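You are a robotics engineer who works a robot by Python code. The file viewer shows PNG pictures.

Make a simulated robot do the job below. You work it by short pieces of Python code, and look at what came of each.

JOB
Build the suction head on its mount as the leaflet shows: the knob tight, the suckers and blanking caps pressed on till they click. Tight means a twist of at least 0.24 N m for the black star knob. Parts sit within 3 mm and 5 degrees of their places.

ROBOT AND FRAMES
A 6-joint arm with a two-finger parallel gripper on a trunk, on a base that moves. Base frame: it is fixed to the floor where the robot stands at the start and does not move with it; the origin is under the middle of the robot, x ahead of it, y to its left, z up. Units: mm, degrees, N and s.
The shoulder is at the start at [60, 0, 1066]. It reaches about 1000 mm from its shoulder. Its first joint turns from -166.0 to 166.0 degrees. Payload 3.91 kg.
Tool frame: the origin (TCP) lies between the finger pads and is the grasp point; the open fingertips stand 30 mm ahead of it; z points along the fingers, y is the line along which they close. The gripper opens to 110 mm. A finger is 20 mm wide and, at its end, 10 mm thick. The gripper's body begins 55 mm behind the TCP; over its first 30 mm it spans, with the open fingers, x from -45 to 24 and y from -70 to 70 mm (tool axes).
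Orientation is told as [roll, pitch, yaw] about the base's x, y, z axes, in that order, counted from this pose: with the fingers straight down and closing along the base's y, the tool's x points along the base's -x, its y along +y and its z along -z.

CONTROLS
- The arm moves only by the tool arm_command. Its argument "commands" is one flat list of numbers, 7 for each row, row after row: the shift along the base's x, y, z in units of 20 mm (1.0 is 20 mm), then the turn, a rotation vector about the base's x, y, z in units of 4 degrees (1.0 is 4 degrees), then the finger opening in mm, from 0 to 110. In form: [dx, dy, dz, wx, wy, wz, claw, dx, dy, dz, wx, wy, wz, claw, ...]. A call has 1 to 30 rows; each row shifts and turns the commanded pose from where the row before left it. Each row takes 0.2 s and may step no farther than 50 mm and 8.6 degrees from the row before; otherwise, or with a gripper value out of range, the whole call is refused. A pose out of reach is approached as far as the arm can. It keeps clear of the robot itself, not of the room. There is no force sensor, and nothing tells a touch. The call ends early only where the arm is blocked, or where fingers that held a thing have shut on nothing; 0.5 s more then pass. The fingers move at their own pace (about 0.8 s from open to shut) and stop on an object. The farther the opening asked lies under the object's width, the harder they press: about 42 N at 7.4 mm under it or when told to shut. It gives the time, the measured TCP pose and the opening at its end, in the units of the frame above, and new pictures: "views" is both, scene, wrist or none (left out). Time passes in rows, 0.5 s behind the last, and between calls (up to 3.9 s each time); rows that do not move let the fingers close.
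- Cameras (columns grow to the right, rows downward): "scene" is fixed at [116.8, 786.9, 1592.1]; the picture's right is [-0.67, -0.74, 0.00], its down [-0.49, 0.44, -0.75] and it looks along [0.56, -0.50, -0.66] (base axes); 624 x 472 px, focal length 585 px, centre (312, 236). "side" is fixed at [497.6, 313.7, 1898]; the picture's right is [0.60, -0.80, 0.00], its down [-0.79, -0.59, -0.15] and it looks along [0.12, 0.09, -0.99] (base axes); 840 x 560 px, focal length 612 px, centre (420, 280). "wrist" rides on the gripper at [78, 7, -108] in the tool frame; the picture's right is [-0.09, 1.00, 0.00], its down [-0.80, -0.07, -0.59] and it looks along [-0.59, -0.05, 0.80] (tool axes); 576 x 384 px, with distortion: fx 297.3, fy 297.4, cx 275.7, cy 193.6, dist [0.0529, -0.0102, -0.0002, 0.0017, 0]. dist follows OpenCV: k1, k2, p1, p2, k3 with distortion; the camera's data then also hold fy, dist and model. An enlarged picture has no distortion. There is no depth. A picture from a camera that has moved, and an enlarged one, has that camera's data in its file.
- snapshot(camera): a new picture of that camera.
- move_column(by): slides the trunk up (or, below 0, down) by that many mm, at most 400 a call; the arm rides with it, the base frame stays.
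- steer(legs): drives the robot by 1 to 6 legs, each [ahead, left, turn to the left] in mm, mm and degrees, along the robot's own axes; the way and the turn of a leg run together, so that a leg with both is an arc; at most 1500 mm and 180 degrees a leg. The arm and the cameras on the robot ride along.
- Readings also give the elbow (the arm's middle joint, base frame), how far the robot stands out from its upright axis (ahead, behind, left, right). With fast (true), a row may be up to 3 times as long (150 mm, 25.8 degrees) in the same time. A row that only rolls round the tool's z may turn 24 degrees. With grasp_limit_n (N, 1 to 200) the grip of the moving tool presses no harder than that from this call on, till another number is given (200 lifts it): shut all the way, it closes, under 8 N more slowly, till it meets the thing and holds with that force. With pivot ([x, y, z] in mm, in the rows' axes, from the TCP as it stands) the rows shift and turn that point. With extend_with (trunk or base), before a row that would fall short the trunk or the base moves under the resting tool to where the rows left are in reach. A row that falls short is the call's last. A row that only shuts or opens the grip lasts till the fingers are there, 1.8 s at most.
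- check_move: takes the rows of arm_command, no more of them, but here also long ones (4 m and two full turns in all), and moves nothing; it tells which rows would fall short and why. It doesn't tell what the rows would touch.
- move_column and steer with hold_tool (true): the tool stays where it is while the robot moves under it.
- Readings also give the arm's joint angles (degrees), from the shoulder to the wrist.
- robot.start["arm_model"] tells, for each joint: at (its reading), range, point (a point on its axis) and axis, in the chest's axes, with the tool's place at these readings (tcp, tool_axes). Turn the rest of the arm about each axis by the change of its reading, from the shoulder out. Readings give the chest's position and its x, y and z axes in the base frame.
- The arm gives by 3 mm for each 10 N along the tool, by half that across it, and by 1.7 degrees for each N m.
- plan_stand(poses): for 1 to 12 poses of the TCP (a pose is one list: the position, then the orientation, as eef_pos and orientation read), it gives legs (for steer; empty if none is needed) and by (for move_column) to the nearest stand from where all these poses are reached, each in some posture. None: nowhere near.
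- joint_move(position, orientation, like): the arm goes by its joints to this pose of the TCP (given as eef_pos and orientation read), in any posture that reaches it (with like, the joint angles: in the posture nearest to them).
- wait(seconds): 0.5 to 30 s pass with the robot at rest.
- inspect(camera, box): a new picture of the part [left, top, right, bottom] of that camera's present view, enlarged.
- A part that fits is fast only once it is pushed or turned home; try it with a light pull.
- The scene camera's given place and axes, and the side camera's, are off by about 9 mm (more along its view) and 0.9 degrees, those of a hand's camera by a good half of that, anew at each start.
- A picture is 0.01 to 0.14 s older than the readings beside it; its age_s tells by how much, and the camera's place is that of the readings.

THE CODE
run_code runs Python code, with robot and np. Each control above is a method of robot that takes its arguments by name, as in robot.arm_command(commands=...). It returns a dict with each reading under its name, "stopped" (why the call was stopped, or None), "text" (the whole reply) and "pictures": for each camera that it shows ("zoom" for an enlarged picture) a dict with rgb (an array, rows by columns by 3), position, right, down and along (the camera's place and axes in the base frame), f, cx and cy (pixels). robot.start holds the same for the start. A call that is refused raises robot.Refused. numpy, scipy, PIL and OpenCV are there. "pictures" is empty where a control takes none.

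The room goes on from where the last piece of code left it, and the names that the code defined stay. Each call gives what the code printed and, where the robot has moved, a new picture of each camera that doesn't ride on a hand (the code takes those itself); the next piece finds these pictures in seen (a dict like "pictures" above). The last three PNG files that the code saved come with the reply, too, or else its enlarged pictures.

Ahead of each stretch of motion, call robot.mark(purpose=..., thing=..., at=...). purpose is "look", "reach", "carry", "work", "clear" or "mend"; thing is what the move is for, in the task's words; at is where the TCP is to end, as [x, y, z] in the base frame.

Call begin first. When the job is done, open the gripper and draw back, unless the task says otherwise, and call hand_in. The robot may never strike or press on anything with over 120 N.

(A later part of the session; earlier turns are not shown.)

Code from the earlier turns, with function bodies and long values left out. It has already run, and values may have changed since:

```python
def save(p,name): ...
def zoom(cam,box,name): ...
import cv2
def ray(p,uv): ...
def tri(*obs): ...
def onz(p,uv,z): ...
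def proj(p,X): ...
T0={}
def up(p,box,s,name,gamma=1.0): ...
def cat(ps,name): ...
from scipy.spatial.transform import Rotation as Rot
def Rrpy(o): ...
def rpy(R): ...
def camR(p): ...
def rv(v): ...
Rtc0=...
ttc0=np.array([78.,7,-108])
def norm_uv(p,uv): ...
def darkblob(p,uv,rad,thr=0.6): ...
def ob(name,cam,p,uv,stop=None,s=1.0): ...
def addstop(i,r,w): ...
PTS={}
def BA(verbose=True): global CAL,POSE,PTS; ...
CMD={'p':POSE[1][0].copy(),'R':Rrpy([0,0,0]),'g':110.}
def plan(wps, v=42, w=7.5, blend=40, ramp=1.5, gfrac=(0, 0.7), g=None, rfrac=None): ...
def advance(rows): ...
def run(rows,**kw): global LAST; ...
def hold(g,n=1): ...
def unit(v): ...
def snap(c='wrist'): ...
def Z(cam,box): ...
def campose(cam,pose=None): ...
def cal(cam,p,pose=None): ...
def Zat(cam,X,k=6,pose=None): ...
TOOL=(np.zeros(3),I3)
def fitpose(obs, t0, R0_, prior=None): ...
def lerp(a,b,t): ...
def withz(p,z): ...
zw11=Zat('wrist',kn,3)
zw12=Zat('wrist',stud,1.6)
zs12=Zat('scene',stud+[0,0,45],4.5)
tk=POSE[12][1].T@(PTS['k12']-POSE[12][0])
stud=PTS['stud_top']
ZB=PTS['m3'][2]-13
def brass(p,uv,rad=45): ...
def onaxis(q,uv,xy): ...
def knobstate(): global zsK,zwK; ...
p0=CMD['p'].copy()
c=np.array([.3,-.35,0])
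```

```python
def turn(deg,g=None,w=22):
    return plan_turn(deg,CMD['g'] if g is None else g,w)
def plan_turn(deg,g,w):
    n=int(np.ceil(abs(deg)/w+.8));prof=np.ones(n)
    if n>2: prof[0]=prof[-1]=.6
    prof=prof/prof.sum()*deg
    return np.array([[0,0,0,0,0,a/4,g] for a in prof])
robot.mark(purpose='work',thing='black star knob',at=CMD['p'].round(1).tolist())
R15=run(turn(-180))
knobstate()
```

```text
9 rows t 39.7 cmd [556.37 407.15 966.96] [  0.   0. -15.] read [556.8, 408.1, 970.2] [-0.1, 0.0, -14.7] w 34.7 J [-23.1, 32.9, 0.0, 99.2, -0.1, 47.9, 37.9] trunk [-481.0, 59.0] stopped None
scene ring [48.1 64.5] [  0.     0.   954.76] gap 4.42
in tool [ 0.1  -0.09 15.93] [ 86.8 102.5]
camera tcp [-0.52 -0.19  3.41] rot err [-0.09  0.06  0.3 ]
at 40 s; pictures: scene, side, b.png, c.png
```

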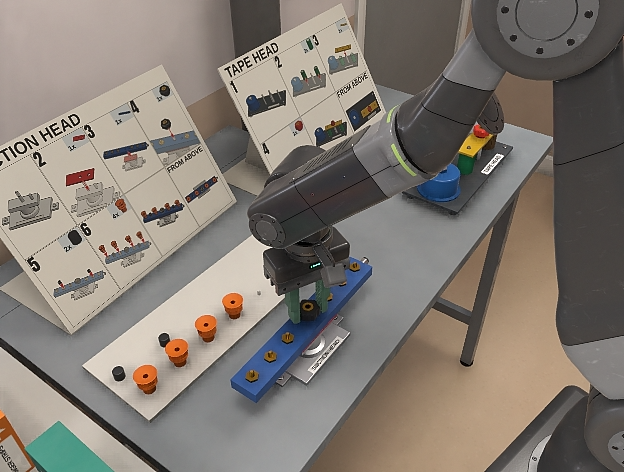

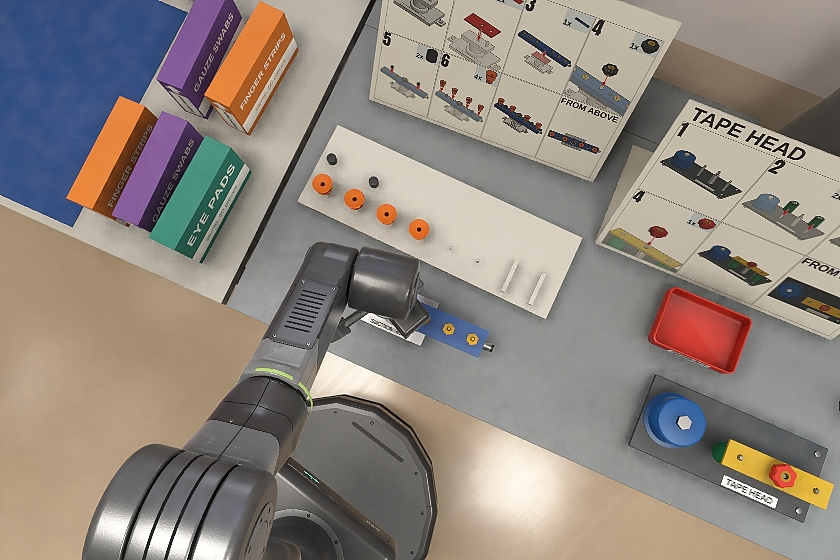

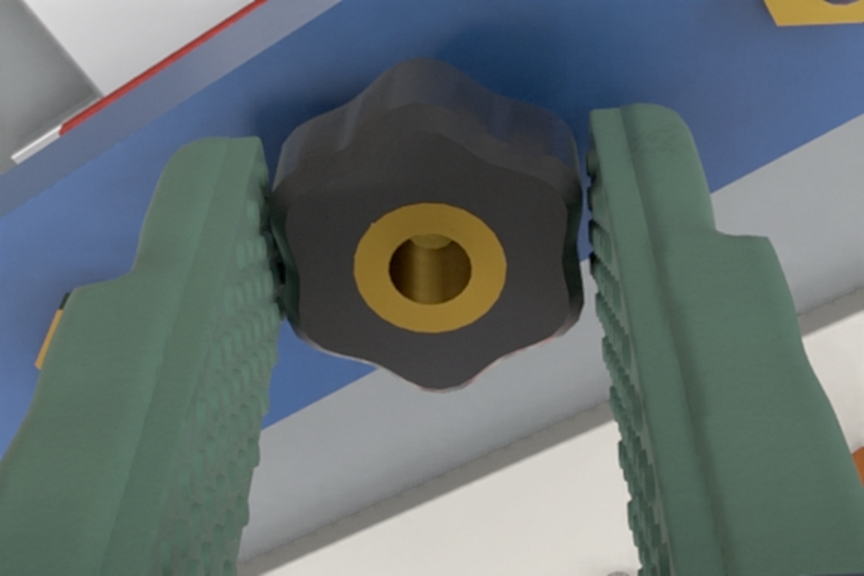

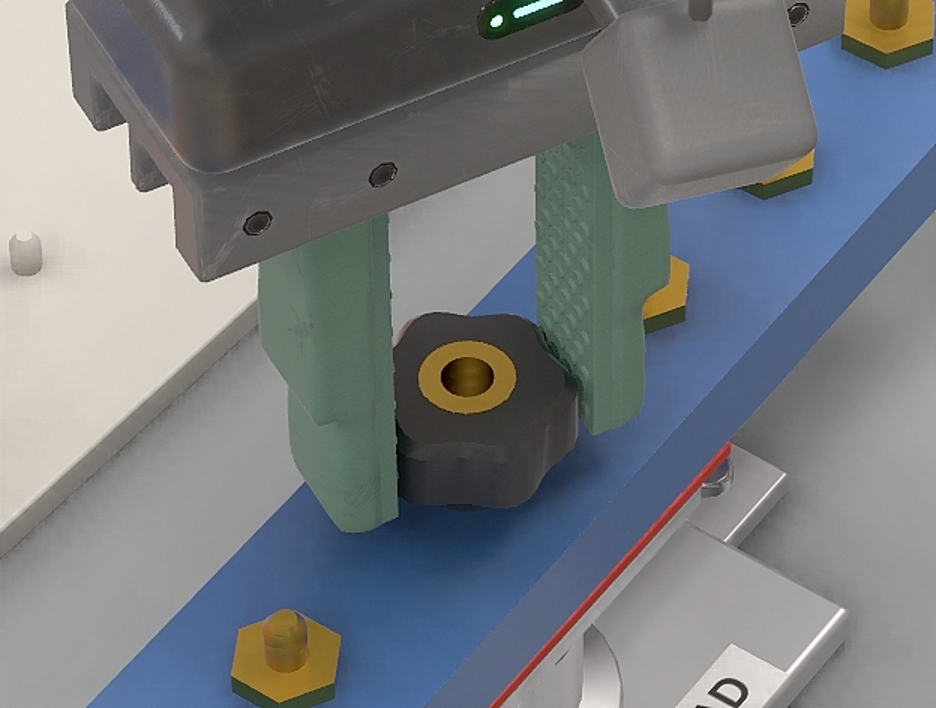

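```python
def screw(deg,g=0,dz=None,w=23):
    r_=plan_turn(deg,g,w);dz=deg/360*1.25 if dz is None else dz
    r_[:,2]=r_[:,5]/r_[:,5].sum()*dz/20;return r_
def lobe():
    q=cal('wrist',zwK,TOOL);a=np.asarray(zwK['rgb']).astype(np.float32);g=a.max(2)
    uv,sz=brass(zwK,proj(q,tk),80);o,d=ray(q,uv);C=o+d*(tk[0]-o[0])/d[0]
    th=np.radians(np.arange(125,236,2.));rs=np.arange(12,21,.05);out=[]
    for t in th:
        P=np.array([proj(q,C+[r*np.cos(t),r*np.sin(t),1.5]) for r in rs[[0,-1]]]);L=np.linspace(P[0],P[1],len(rs))-.5
        v=cv2.remap(g,L[None,:,0].astype(np.float32),L[None,:,1].astype(np.float32),cv2.INTER_LINEAR)[0]
        out.append(rs[np.argmax(v>(v[:10].mean()+v[-10:].mean())/2)])
    A=np.c_[np.cos(6*th),np.sin(6*th),np.ones_like(th),np.sin(th),np.cos(th)];s=np.linalg.lstsq(A,np.array(out),rcond=None)[0]
    print('lobe angle in tool',round(np.degrees(np.arctan2(s[1],s[0]))/6,1),'amp',round(np.hypot(*s[:2]),2))
lobe()
R16=run(np.vstack([turn(-120),hold(42),turn(300,42,23),hold(0)]))
knobstate();lobe()
R17=run(turn(-300,0,23))
knobstate();lobe()
```

```text
lobe angle in tool 1.2 amp 1.21
23 rows t 45.7 cmd [556.37 407.15 966.96] [  0.   0. 165.] read [556.8, 408.1, 966.8] [0.0, -0.2, 165.0] w 34.7 J [-23.0, 33.3, 0.0, 99.3, 0.2, 47.5, -142.2] trunk [-481.0, 59.0] stopped None
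scene ring [48.1 64.3] [  0.     0.   954.36] gap 4.03
in tool [ 0.1  -0.07 12.77] [ 85.8 102.1]
camera tcp [1.17 1.21 1.5 ] rot err [0.03 0.11 0.04]
lobe angle in tool 0.4 amp 1.19
14 rows t 48.9 cmd [556.37 407.15 966.96] [   0.    0. -135.] read [556.5, 409.3, 965.8] [-0.1, -0.1, -135.0] w 34.7 J [-23.0, 33.3, 0.0, 99.4, 0.1, 47.3, 158.0] trunk [-481.0, 59.0] stopped None
max() iterable argument is empty
in tool [ 0.1  -0.03 12.88] [ 87.4 103.4]
camera tcp [0.38 1.49 0.36] rot err [-0.02  0.09 -0.07]
lobe angle in tool 0.4 amp 1.21
at 49 s; pictures: scene, side, b.png, c.png
```

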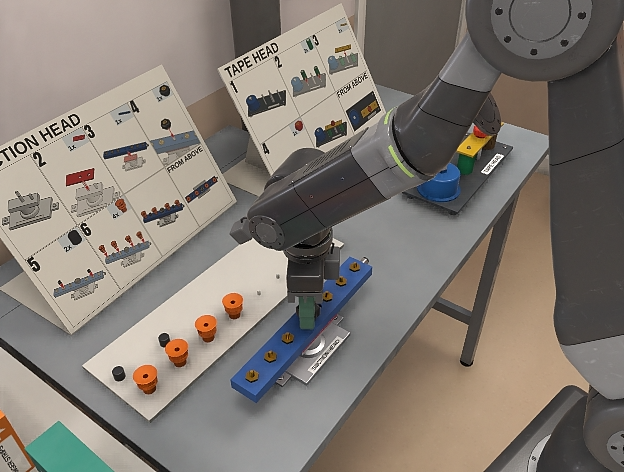

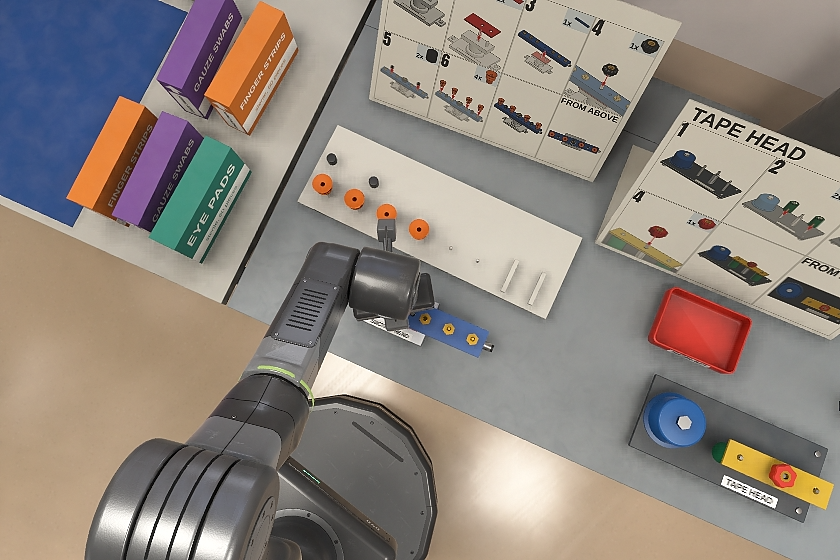

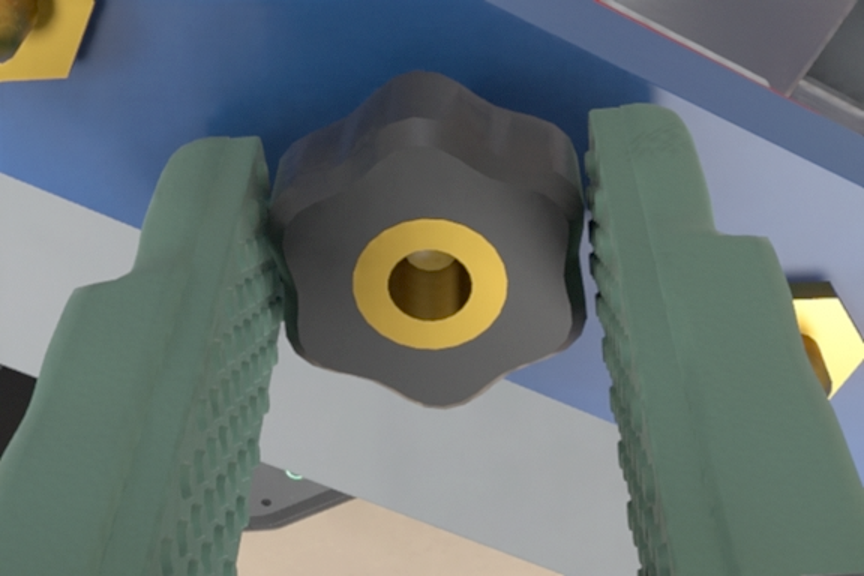

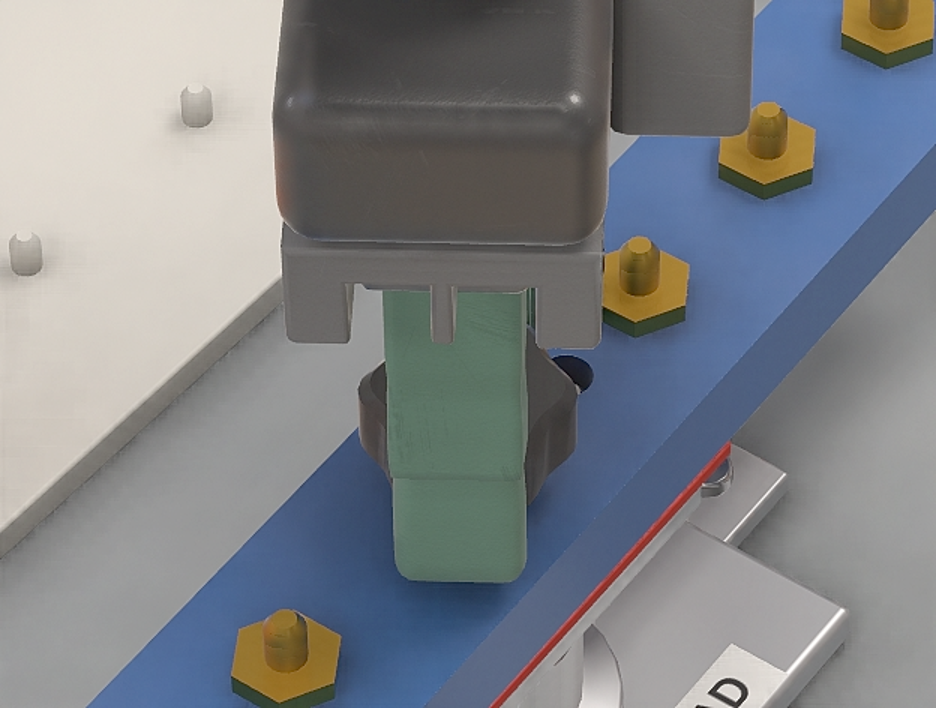

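```python
run(np.vstack([hold(42),turn(300,42,23),hold(0)]))
knobstate();lobe()
r=run(turn(-300,0,23))
knobstate();lobe()
if abs(r['orientation'][2]+135)<0.45 and not r['stopped']:
    run(np.vstack([hold(42),turn(300,42,23),hold(0)]))
    knobstate();lobe()
    r=run(turn(-300,0,23))
    knobstate();lobe()
```

```text
16 rows t 53.6 cmd [556.37 407.15 966.96] [  0.   0. 165.] read [557.7, 407.9, 967.1] [0.0, 0.1, 165.2] w 34.7 J [-23.0, 33.2, 0.0, 99.5, 0.0, 47.1, -142.2] trunk [-481.0, 59.0] stopped None
scene ring [48.  64.5] [ -0.01  -0.02 953.32] gap 2.98
in tool [ 0.1  -0.06 13.28] [ 86.1 102. ]
camera tcp [1.25 1.87 0.6 ] rot err [-0.03 -0.1   0.29]
lobe angle in tool 1.4 amp 1.21
14 rows t 56.9 cmd [556.37 407.15 966.96] [   0.    0. -135.] read [556.5, 408.5, 965.4] [0.0, 0.2, -135.3] w 34.7 J [-23.1, 33.3, 0.0, 99.6, 0.0, 47.0, 158.3] trunk [-481.0, 59.0] stopped None
max() iterable argument is empty
in tool [ 0.1  -0.01 13.36] [ 87.5 103. ]
camera tcp [0.35 0.49 0.17] rot err [ 0.07 -0.1  -0.3 ]
lobe angle in tool 1.4 amp 1.2
16 rows t 61.5 cmd [556.37 407.15 966.96] [  0.   0. 165.] read [555.3, 406.9, 967.4] [0.0, -0.2, 164.8] w 34.7 J [-23.0, 33.3, 0.0, 99.4, 0.1, 47.4, -141.9] trunk [-481.0, 59.0] stopped None
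scene ring [48.  64.5] [  0.02   0.02 952.28] gap 1.95
in tool [ 0.1  -0.1  15.09] [ 85.8 101.1]
camera tcp [0.33 2.27 0.26] rot err [-0.01  0.09 -0.23]
lobe angle in tool 1.5 amp 1.23
14 rows t 64.7 cmd [556.37 407.15 966.96] [   0.    0. -135.] read [556.1, 407.6, 966.3] [0.0, -0.1, -135.0] w 34.7 J [-23.1, 33.4, 0.0, 99.4, 0.0, 47.2, 158.1] trunk [-481.0, 59.0] stopped None
max() iterable argument is empty
in tool [ 0.1  -0.07 15.18] [ 87.2 102.5]
camera tcp [-0.47  0.46  0.37] rot err [-0.15 -0.01 -0.01]
lobe angle in tool 1.6 amp 1.21
at 65 s; pictures: scene, side, b.png, c.png
```

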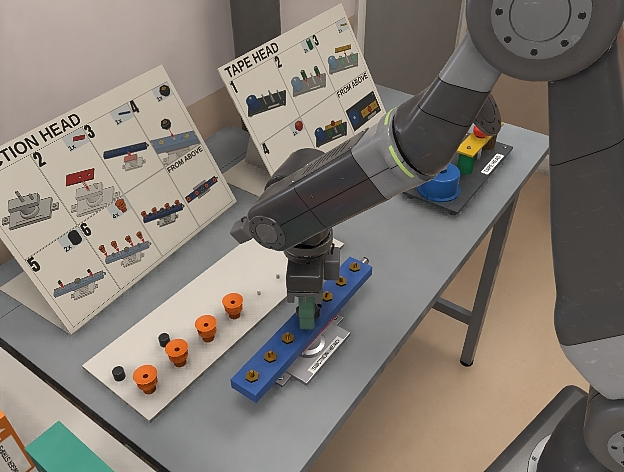

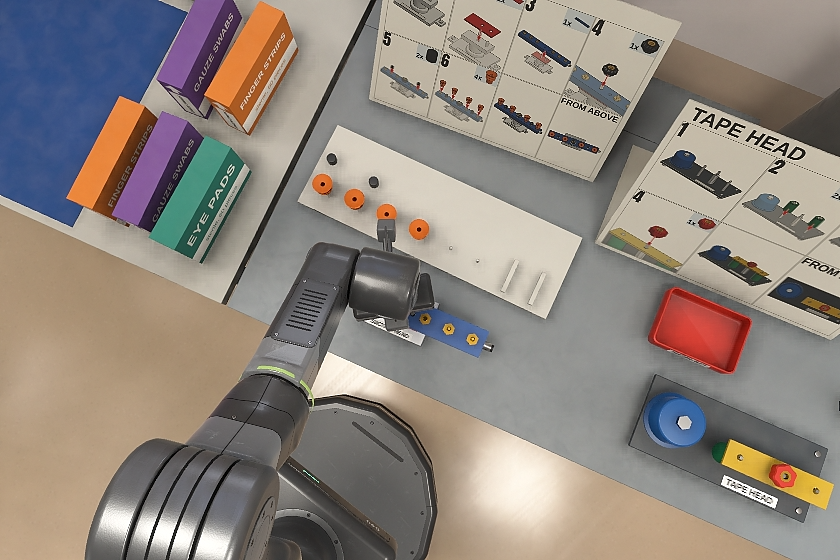

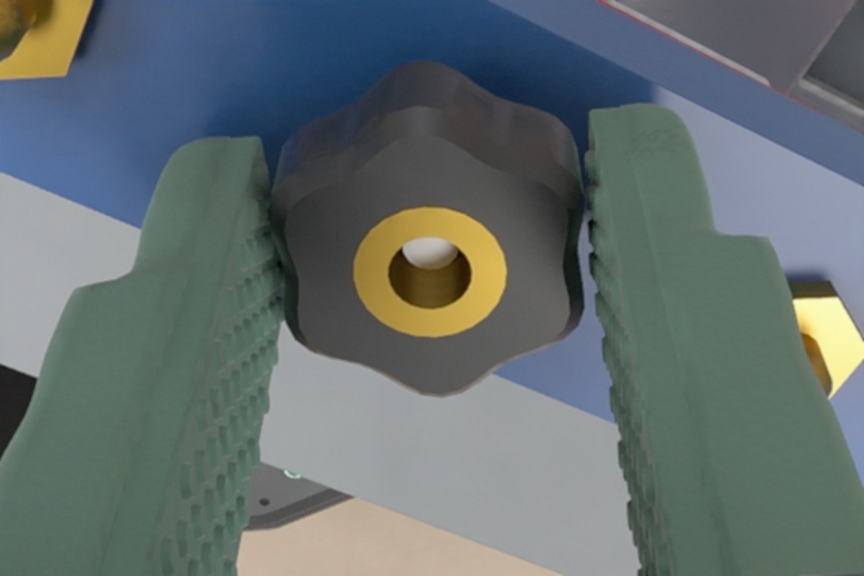

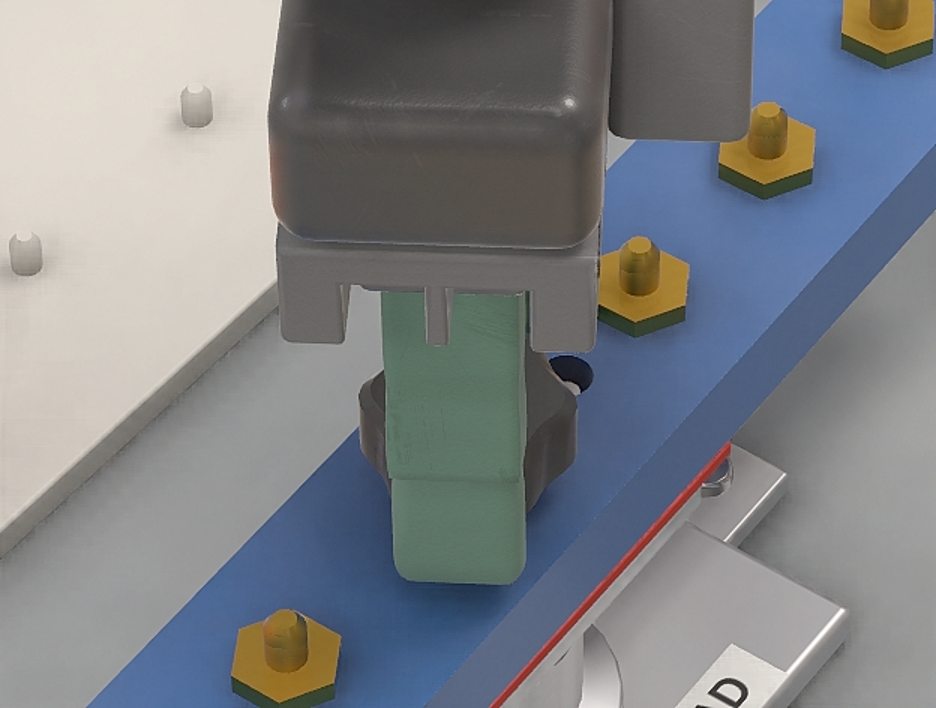

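```python
run(np.vstack([hold(42),turn(300,42,23),hold(0)]))
knobstate();lobe()
r=run(turn(-255,0,20))
knobstate();lobe()
```

```text
16 rows t 69.5 cmd [556.37 407.15 966.96] [  0.   0. 165.] read [557.0, 407.8, 966.1] [-0.2, -0.1, 165.2] w 34.7 J [-22.9, 33.2, 0.0, 99.4, 0.3, 47.3, -142.5] trunk [-481.0, 59.0] stopped None
scene ring [48.  64.6] [  0.02   0.02 951.24] gap 0.91
in tool [ 0.1  -0.05 15.02] [ 84.8 100.5]
camera tcp [0.42 1.18 1.19] rot err [ 0.19 -0.03  0.29]
lobe angle in tool 1.9 amp 1.21
14 rows t 72.7 cmd [556.37 407.15 966.96] [  0.   0. -90.] read [556.0, 408.4, 967.2] [-0.1, 0.1, -89.5] w 34.7 J [-23.0, 33.4, 0.0, 99.3, 0.1, 47.4, 112.4] trunk [-481.0, 59.0] stopped None
scene ring [49.7 52. ] [  0.94   1.12 950.43] gap 0.1
in tool [ 0.1   1.16 18.51] [65.5 78.7]
camera tcp [-0.12  1.59 -1.03] rot err [-0.    0.25  0.46]
lobe angle in tool 6.6 amp 1.16
at 73 s; pictures: scene, side, b.png, c.png
```

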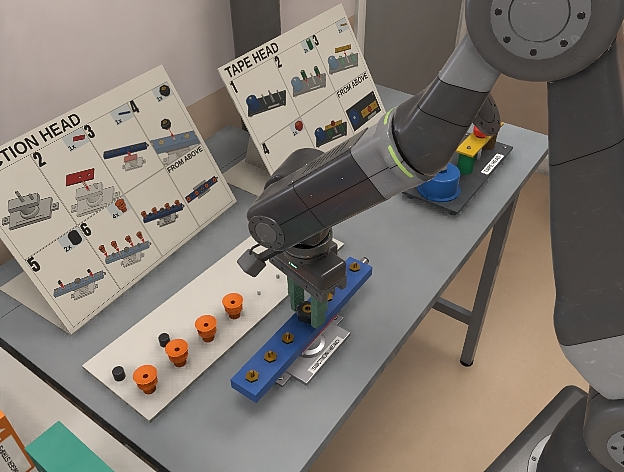

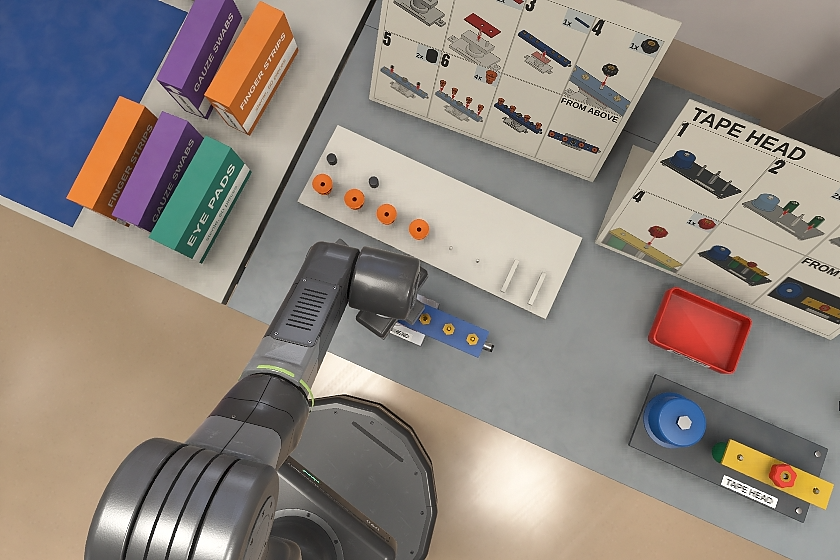

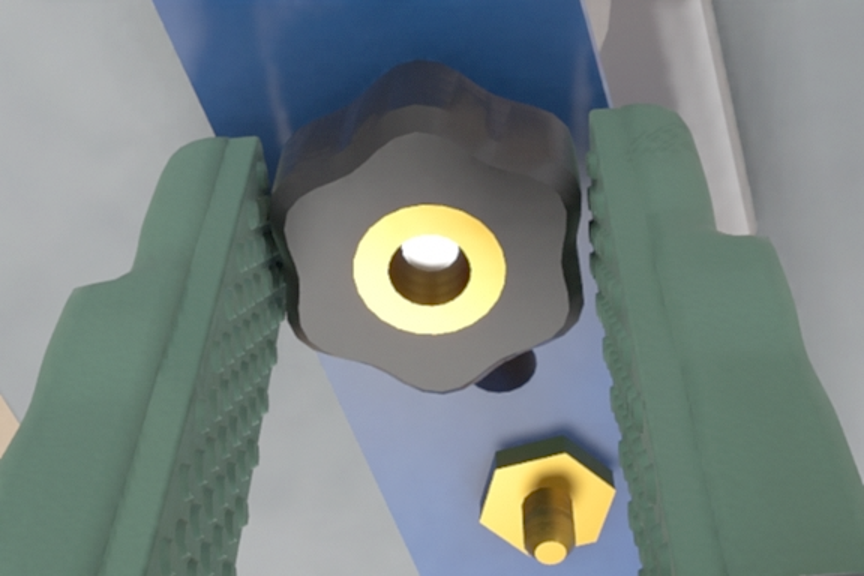

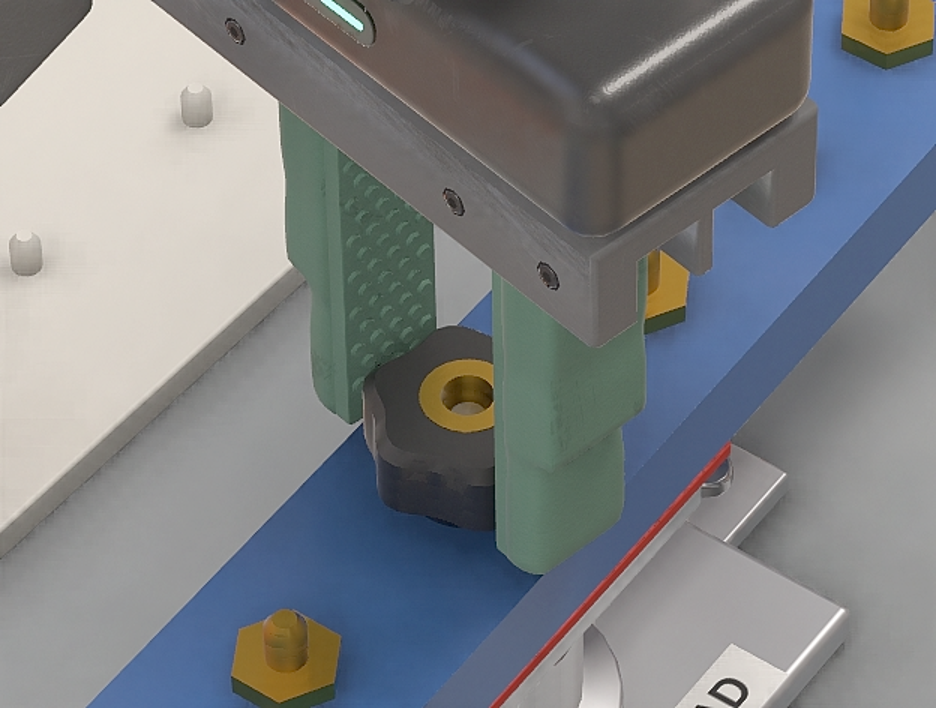

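```python
def brass(p,uv,rad=45):
    a=np.asarray(p['rgb']).astype(float);m=(((a[...,0]-a[...,2])>0.45*(a[...,0]+8))&(a[...,0]>35)&(a[...,1]>0.55*a[...,0]))|(a[...,0]>215)
    yy,xx=np.mgrid[:m.shape[0],:m.shape[1]];m&=(xx-uv[0])**2+(yy-uv[1])**2<rad**2
    cs,_=cv2.findContours(m.astype(np.uint8),cv2.RETR_EXTERNAL,cv2.CHAIN_APPROX_NONE);c=max(cs,key=cv2.contourArea)
    e=cv2.fitEllipse(c);return np.array(e[0])+.5,e[1]
knobstate();lobe()
r=run(turn(-20,0,8))
knobstate();lobe()
```

```text
scene ring [49.5 52.2] [  0.95   1.13 950.41] gap 0.08
in tool [ 0.1  -0.05 15.83] [ 85.9 100.4]
camera tcp [-0.12  1.59 -1.03] rot err [-0.    0.25  0.46]
lobe angle in tool -12.7 amp 0.83
4 rows t 74.2 cmd [556.37 407.15 966.96] [   0.    0. -110.] read [556.4, 406.8, 966.8] [-0.1, 0.0, -109.9] w 33.0 J [-22.9, 33.3, 0.0, 99.5, 0.2, 47.3, 132.8] trunk [-481.0, 59.0] stopped None
scene ring [23.8 46.6] [  2.97   3.58 950.44] gap 0.1
in tool [ 0.1  -0.36 18.71] [ 87.1 101.9]
camera tcp [ 0.21 -0.43  0.54] rot err [0.13 0.1  0.02]
lobe angle in tool -20.5 amp 1.8
at 74 s; pictures: scene, side, b.png, c.png
```

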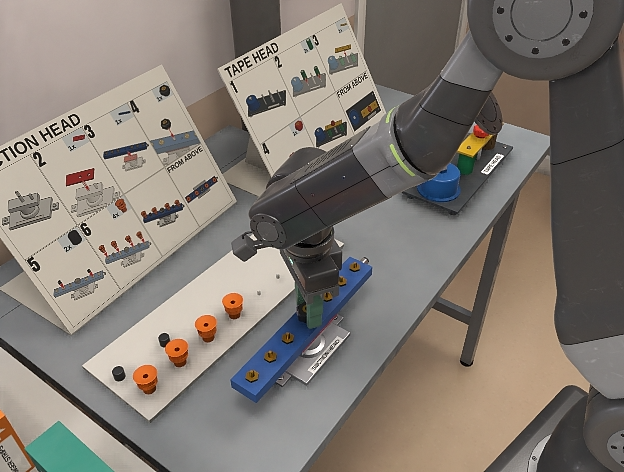

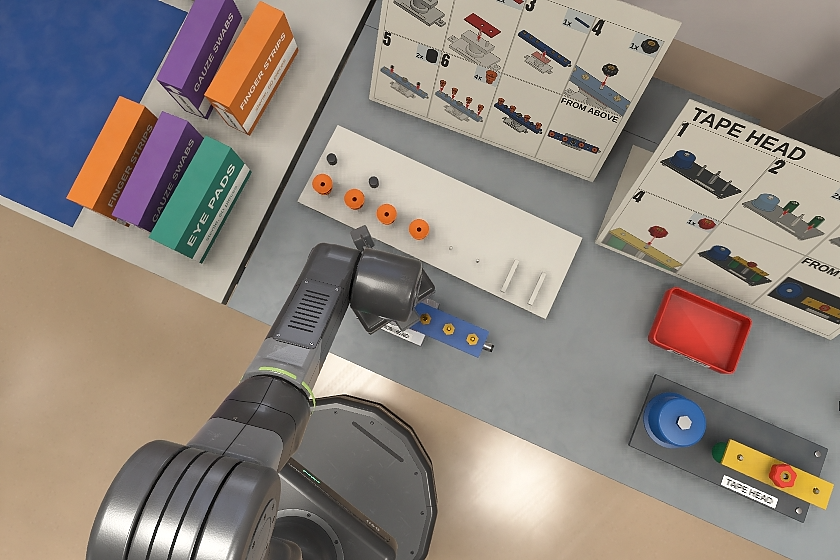

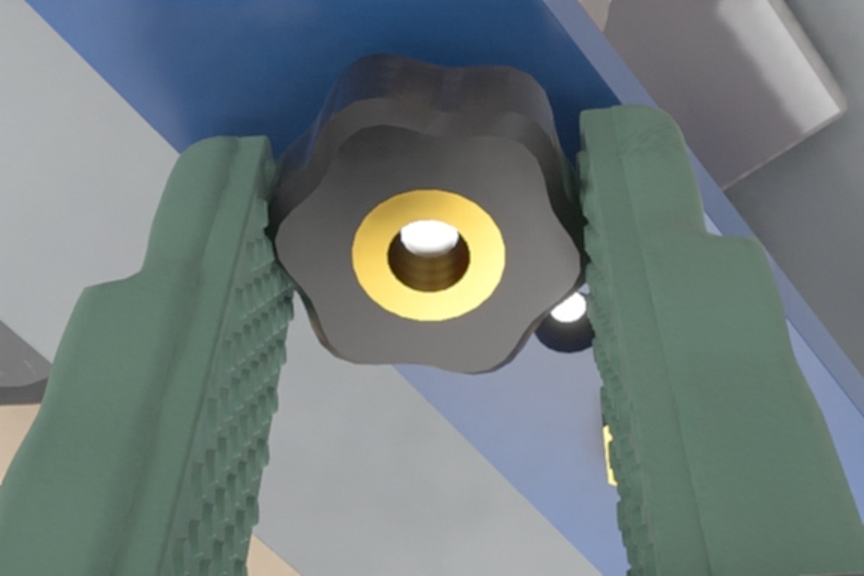

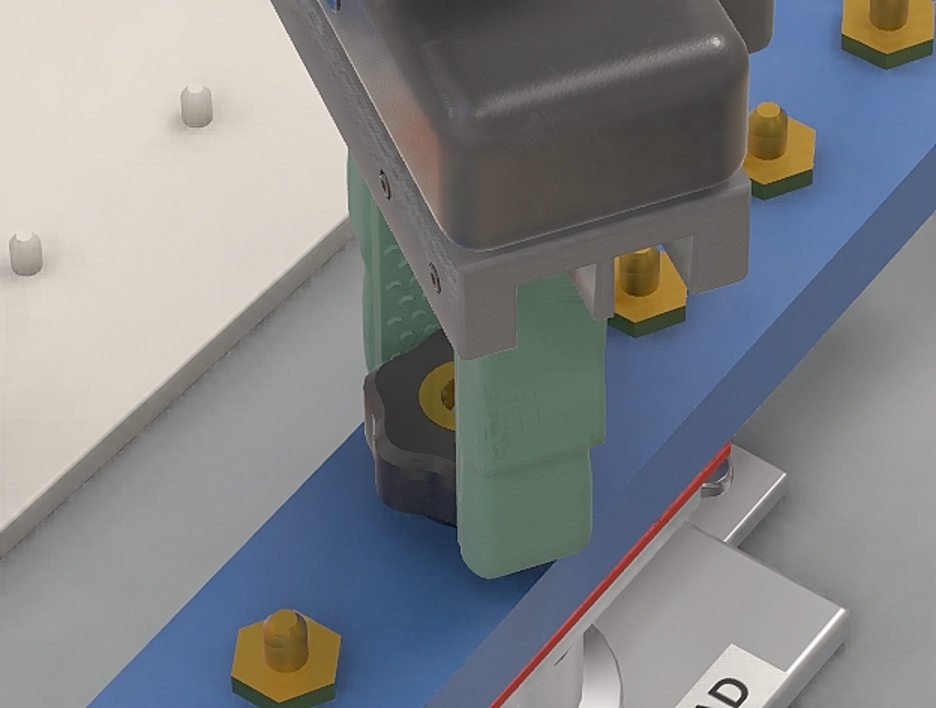

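```python
def lobefit(zw,C0,z):
    # fit a 6-lobed outline to the far silhouette; x,y and angle free
    q=cal('wrist',zw,TOOL);a=cv2.GaussianBlur(np.asarray(zw['rgb']).astype(np.float32),(0,0),1.0)
    uv,sz=brass(zw,proj(q,C0),80);o,d=ray(q,uv);C=o+d*(z-o[2])/d[2]
    th=np.radians(np.arange(115,246,1.5));best=[]
    def pj(P):
        v=(P-q['position'])@np.array([q['right'],q['down'],q['along']]).T;return (v[:,:2]/v[:,2:]*q['f']+[q['cx'],q['cy']]-.5).astype(np.float32)
    for ang in np.arange(-30,30,.25):
      for r0 in(16.5,16.7,16.9,17.1):
        r=r0+1.25*np.cos(6*(th-np.radians(ang)));s=[]
        for dr in(-.25,.25):
            L=pj(C+np.c_[(r+dr)*np.cos(th),(r+dr)*np.sin(th),np.full_like(th,1.8)]);s.append(cv2.remap(a,L[None,:,0],L[None,:,1],cv2.INTER_LINEAR)[0])
        best.append((np.sqrt(np.linalg.norm(s[0]-s[1],axis=1)).mean(),ang,r0))
    print('centre',C,'lobes',max(best));return max(best)[1]
lobefit(zwK,tk,16.0);lobefit(zw11,tk,15.7)
zwK_a=zwK;zsK_a=zsK
```

```text
centre [ 1.74 -0.15 16.  ] lobes (np.float32(8.423909), np.float64(-19.0), 16.7)
centre [ 0.21 -0.33 15.7 ] lobes (np.float32(7.484494), np.float64(2.5), 16.5)
at 74 s; pictures: none, as the robot has not moved
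```

```python
r=run(np.vstack([hold(0),[[0,0,0,0,0,-.25,0]]*2]),grasp_limit_n=200)
knobstate();lobefit(zwK,tk,16.0)
```

```text
3 rows t 75.0 cmd [556.37 407.15 966.96] [   0.    0. -112.] read [556.6, 407.3, 966.9] [-0.2, -0.2, -111.8] w 32.0 J [-23.0, 33.4, 0.0, 99.3, 0.1, 47.6, 134.9] trunk [-481.0, 59.0] stopped None
scene ring [18.8 43.1] [  3.4    4.1  950.42] gap 0.09
in tool [ 0.1  -0.27 17.88] [ 86.9 101.6]
camera tcp [ 0.54 -0.93 -0.02] rot err [-0.12  0.31  0.08]
centre [ 1.25 -0.13 16.  ] lobes (np.float32(8.291693), np.float64(-21.0), 16.7)
at 75 s; pictures: scene, side, b.png, c.png
```

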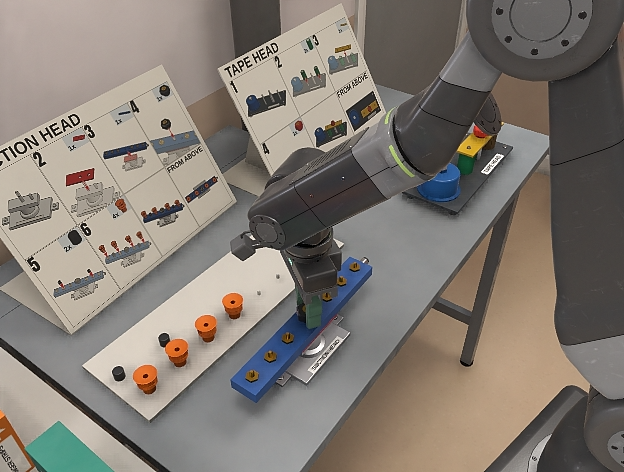

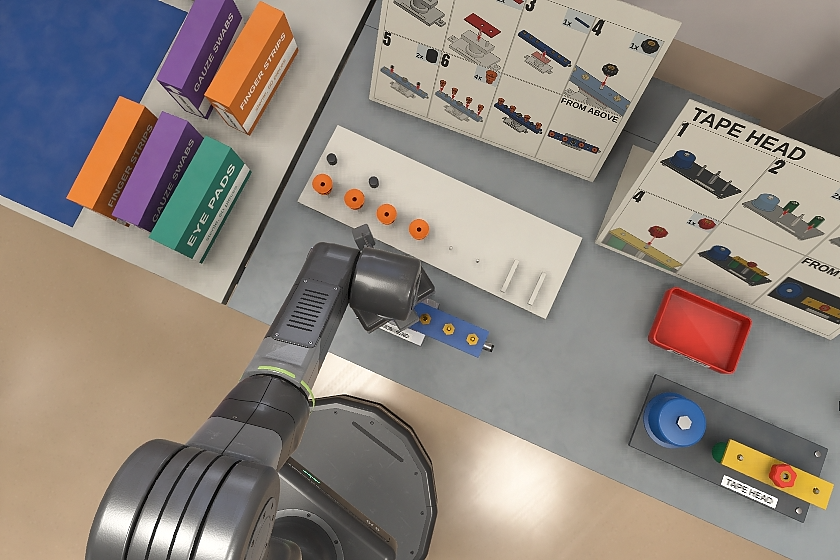

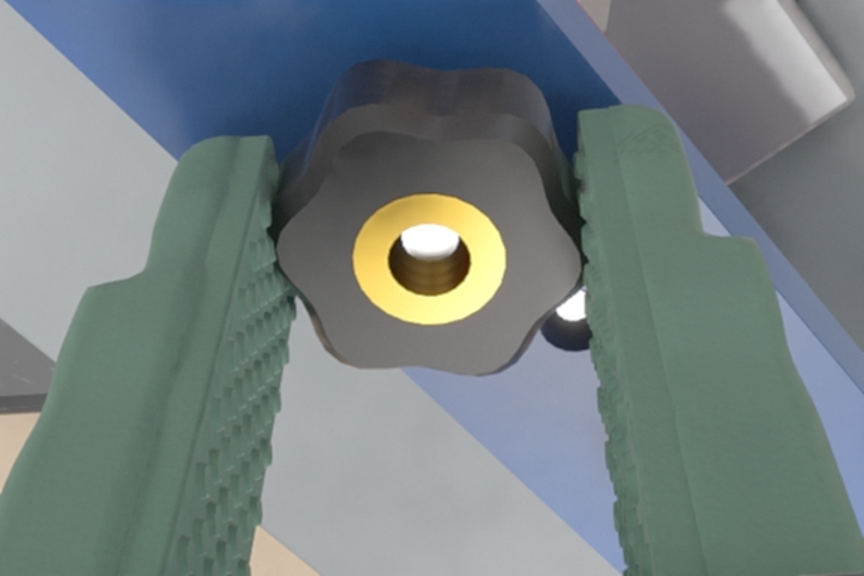

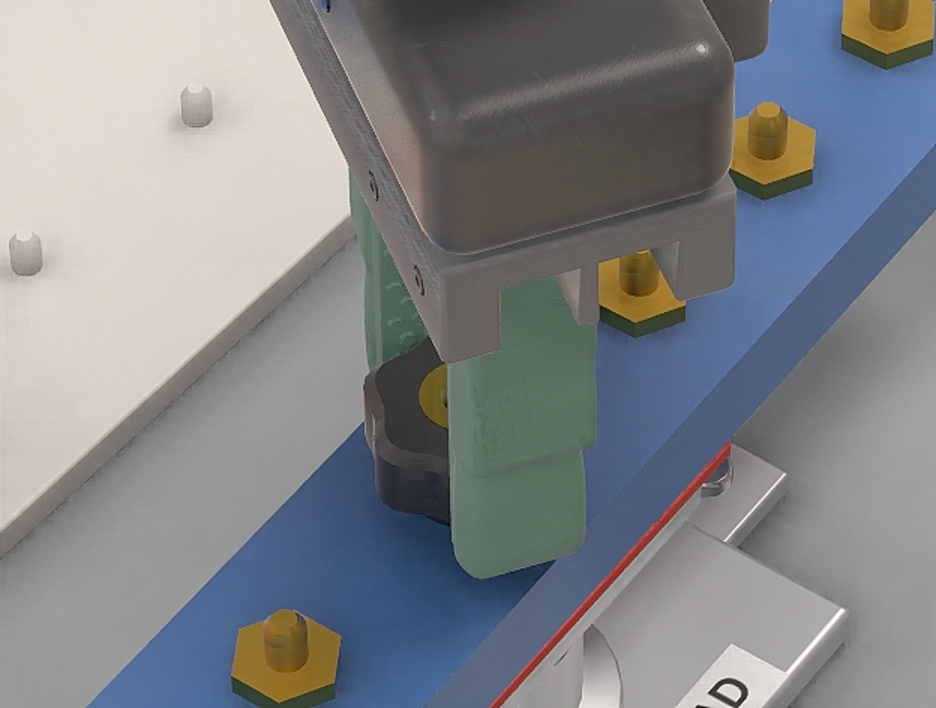

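```python
r=run(turn(-11,0,5))
knobstate();lobefit(zwK,tk,16.0)
```

```text
3 rows t 76.1 cmd [556.37 407.15 966.96] [   0.    0. -123.] read [556.4, 407.0, 966.8] [-0.2, 0.0, -122.4] w 30.0 J [-22.9, 33.3, 0.0, 99.4, 0.3, 47.4, 145.1] trunk [-481.0, 59.0] stopped None
max() iterable argument is empty
in tool [ 0.1  -0.2  17.37] [ 87.6 101.8]
camera tcp [0.62 0.1  0.64] rot err [0.05 0.18 0.63]
centre [ 0.94 -0.09 16.  ] lobes (np.float32(8.271707), np.float64(-29.75), 16.5)
at 76 s; pictures: scene, side, b.png, c.png
```

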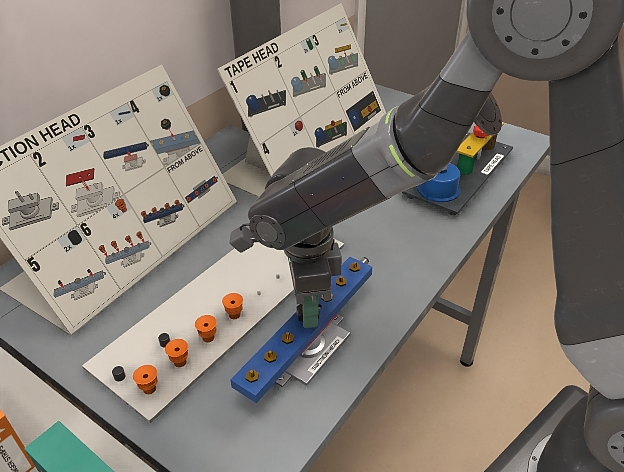

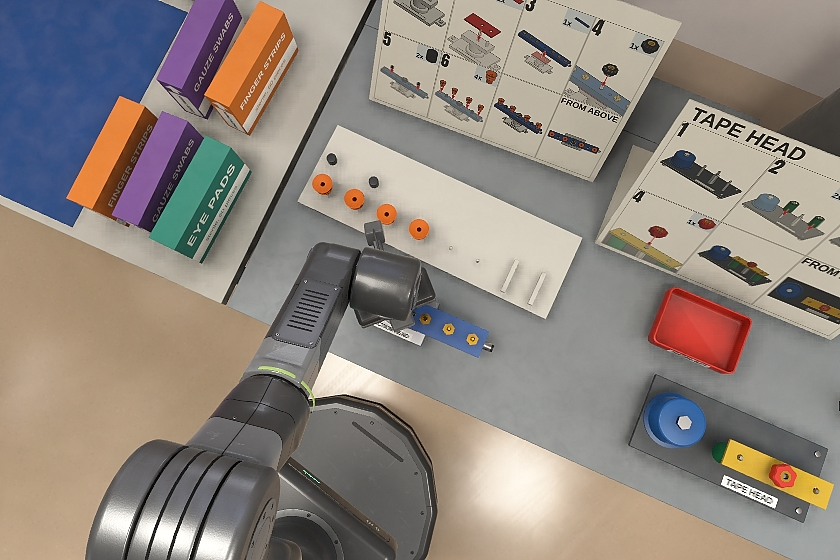

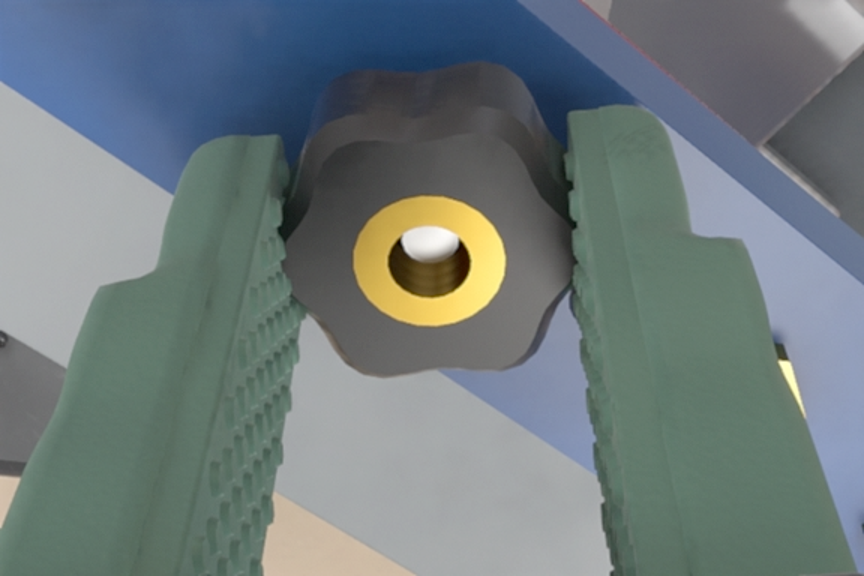

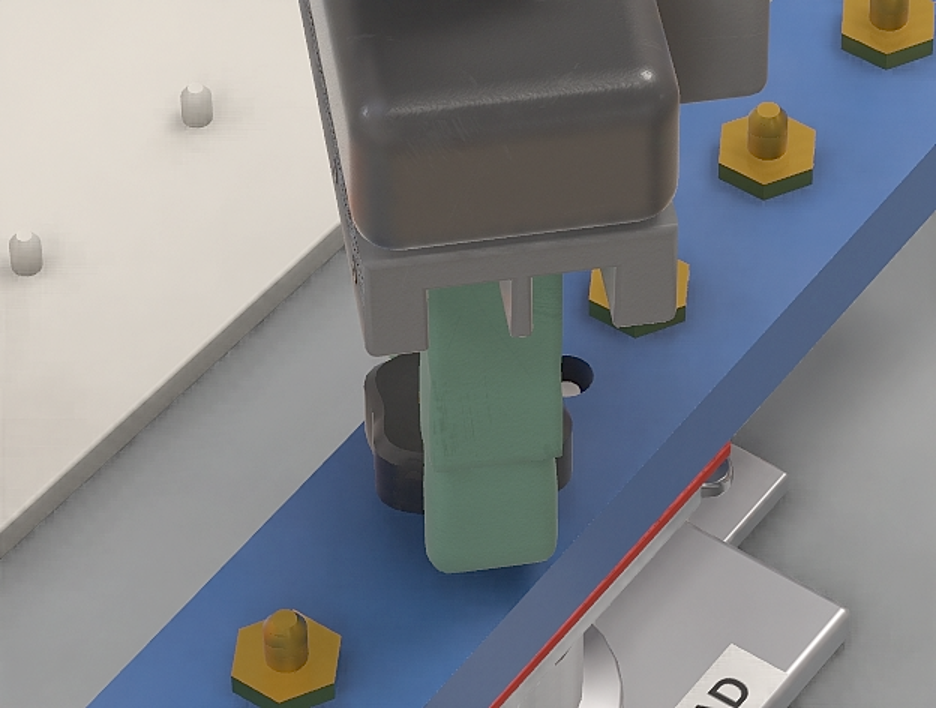

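```python
r=run([[0,0,0,0,0,-1.5/4,0]]*2)
knobstate();lobefit(zwK,tk,16.0)
```

```text
2 rows t 76.8 cmd [556.37 407.15 966.96] [   0.    0. -126.] read [556.4, 407.1, 966.8] [-0.3, 0.0, -125.2] w 30.0 J [-22.9, 33.3, 0.0, 99.4, 0.3, 47.4, 147.9] trunk [-481.0, 59.0] stopped None
max() iterable argument is empty
in tool [ 0.1  -0.17 17.37] [ 87.5 102. ]
camera tcp [-0.24  1.34  0.41] rot err [0.13 0.23 0.75]
centre [ 0.94 -0.07 16.  ] lobes (np.float32(8.597806), np.float64(-30.0), 16.5)
at 77 s; pictures: scene, side, b.png, c.png
```

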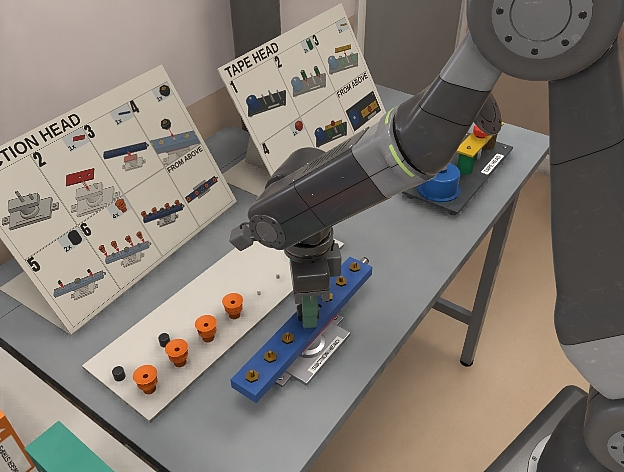

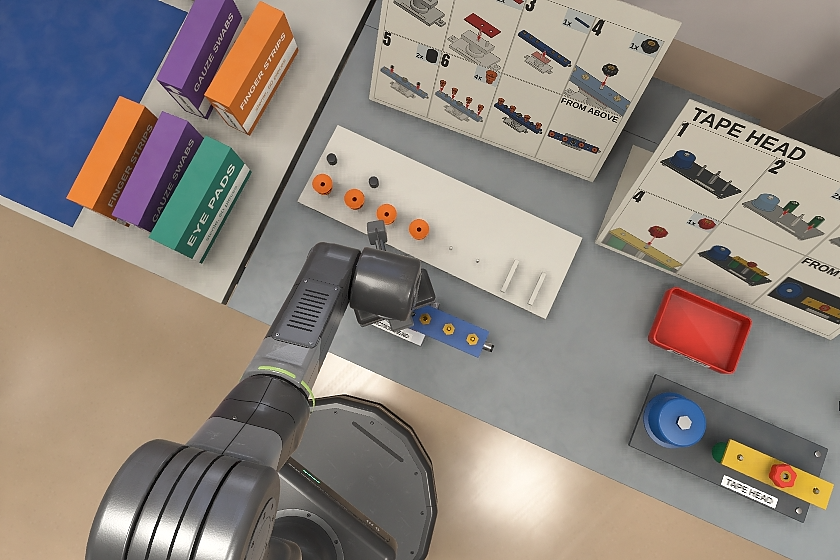

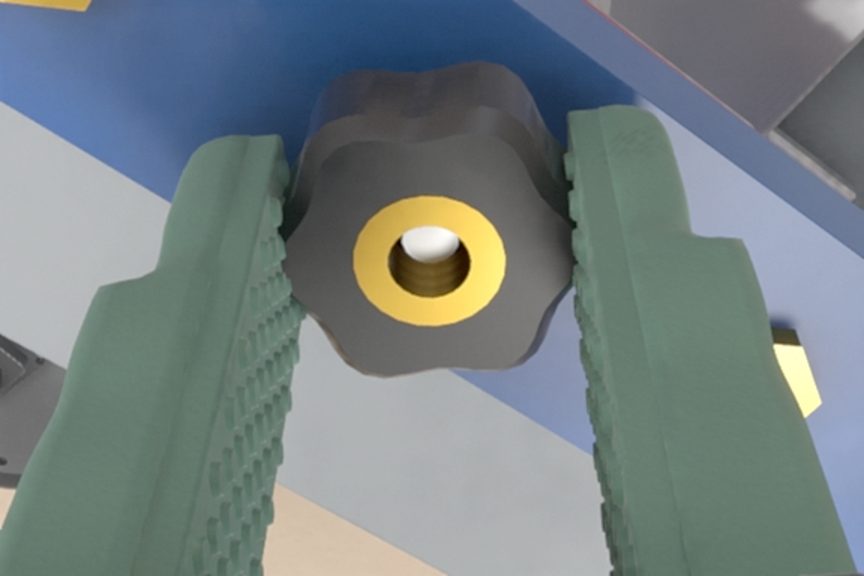

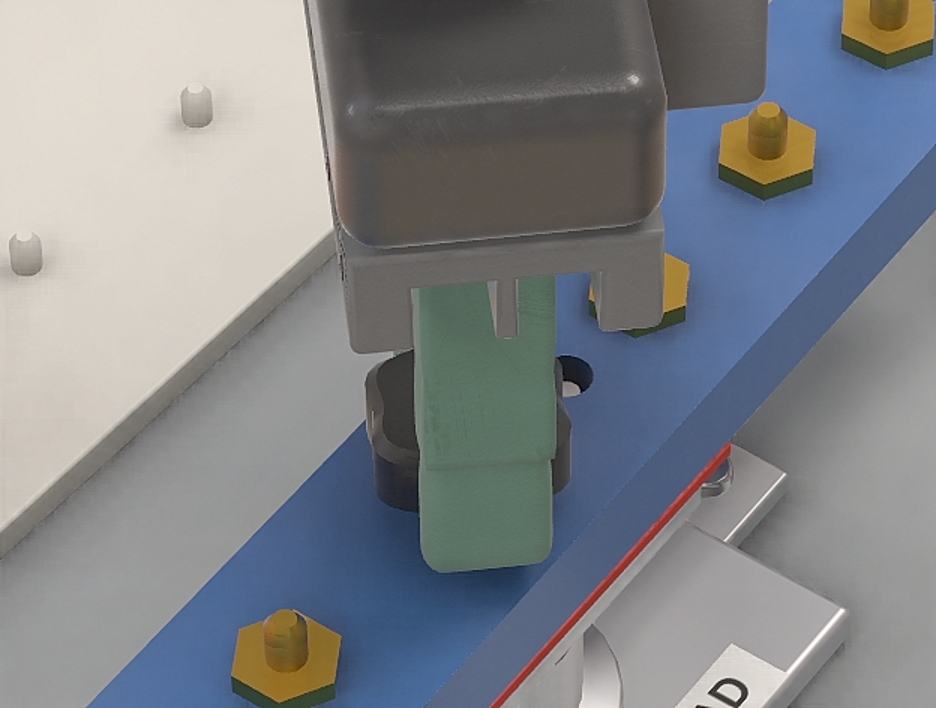

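```python
r=run([[0,0,0,0,0,-1.5/4,0]]*2)
knobstate();lobefit(zwK,tk,16.0)
if r['orientation'][2]+129>0.85:
    robot.mark(purpose='clear',thing='black star knob',at=CMD['p'].round(1).tolist())
    run(hold(46));knobstate();lobefit(zwK,tk,16.0)
for k in ['cap1','cap2','s1','s2','s3','s4']+['m%d'%i for i in range(1,7)]: print(k,PTS[k])
```

```text
2 rows t 77.4 cmd [556.37 407.15 966.96] [   0.    0. -129.] read [556.4, 407.1, 966.8] [-0.3, -0.2, -128.0] w 30.0 J [-22.9, 33.3, 0.0, 99.3, 0.3, 47.6, 150.7] trunk [-481.0, 59.0] stopped None
max() iterable argument is empty
in tool [ 0.1  -0.16 17.35] [ 87.4 102.1]
camera tcp [-0.86  0.02 -0.61] rot err [0.1  0.37 0.95]
centre [ 0.93 -0.06 16.  ] lobes (np.float32(8.0322), np.float64(29.75), 16.5)
1 rows t 78.1 cmd [556.37 407.15 966.96] [   0.    0. -129.] read [556.8, 406.7, 967.3] [-0.3, -0.2, -129.1] w 45.9 J [-22.9, 33.3, 0.0, 99.2, 0.3, 47.7, 151.8] trunk [-481.0, 59.0] stopped None
max() iterable argument is empty
in tool [ 0.1  -0.7  17.91] [ 87.2 101.5]
camera tcp [-0.66  0.26  0.11] rot err [ 0.1   0.38 -0.04]
centre [ 1.27 -0.55 16.  ] lobes (np.float32(8.54627), np.float64(29.0), 16.5)
cap1 [697.87 656.93 883.22]
cap2 [708.09 573.84 883.24]
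s1 [649.45 634.81 902.84]
s2 [660.88 576.06 902.83]
s3 [672.12 517.18 902.84]
s4 [683.47 458.42 902.83]
m1 [586.5  282.23 943.35]
m2 [577.28 321.01 943.34]
m3 [568.13 359.89 943.33]
m4 [545.19 457.07 943.34]
m5 [536.05 495.7  943.37]
m6 [526.75 534.57 943.33]
at 78 s; pictures: scene, side, b.png, c.png
```

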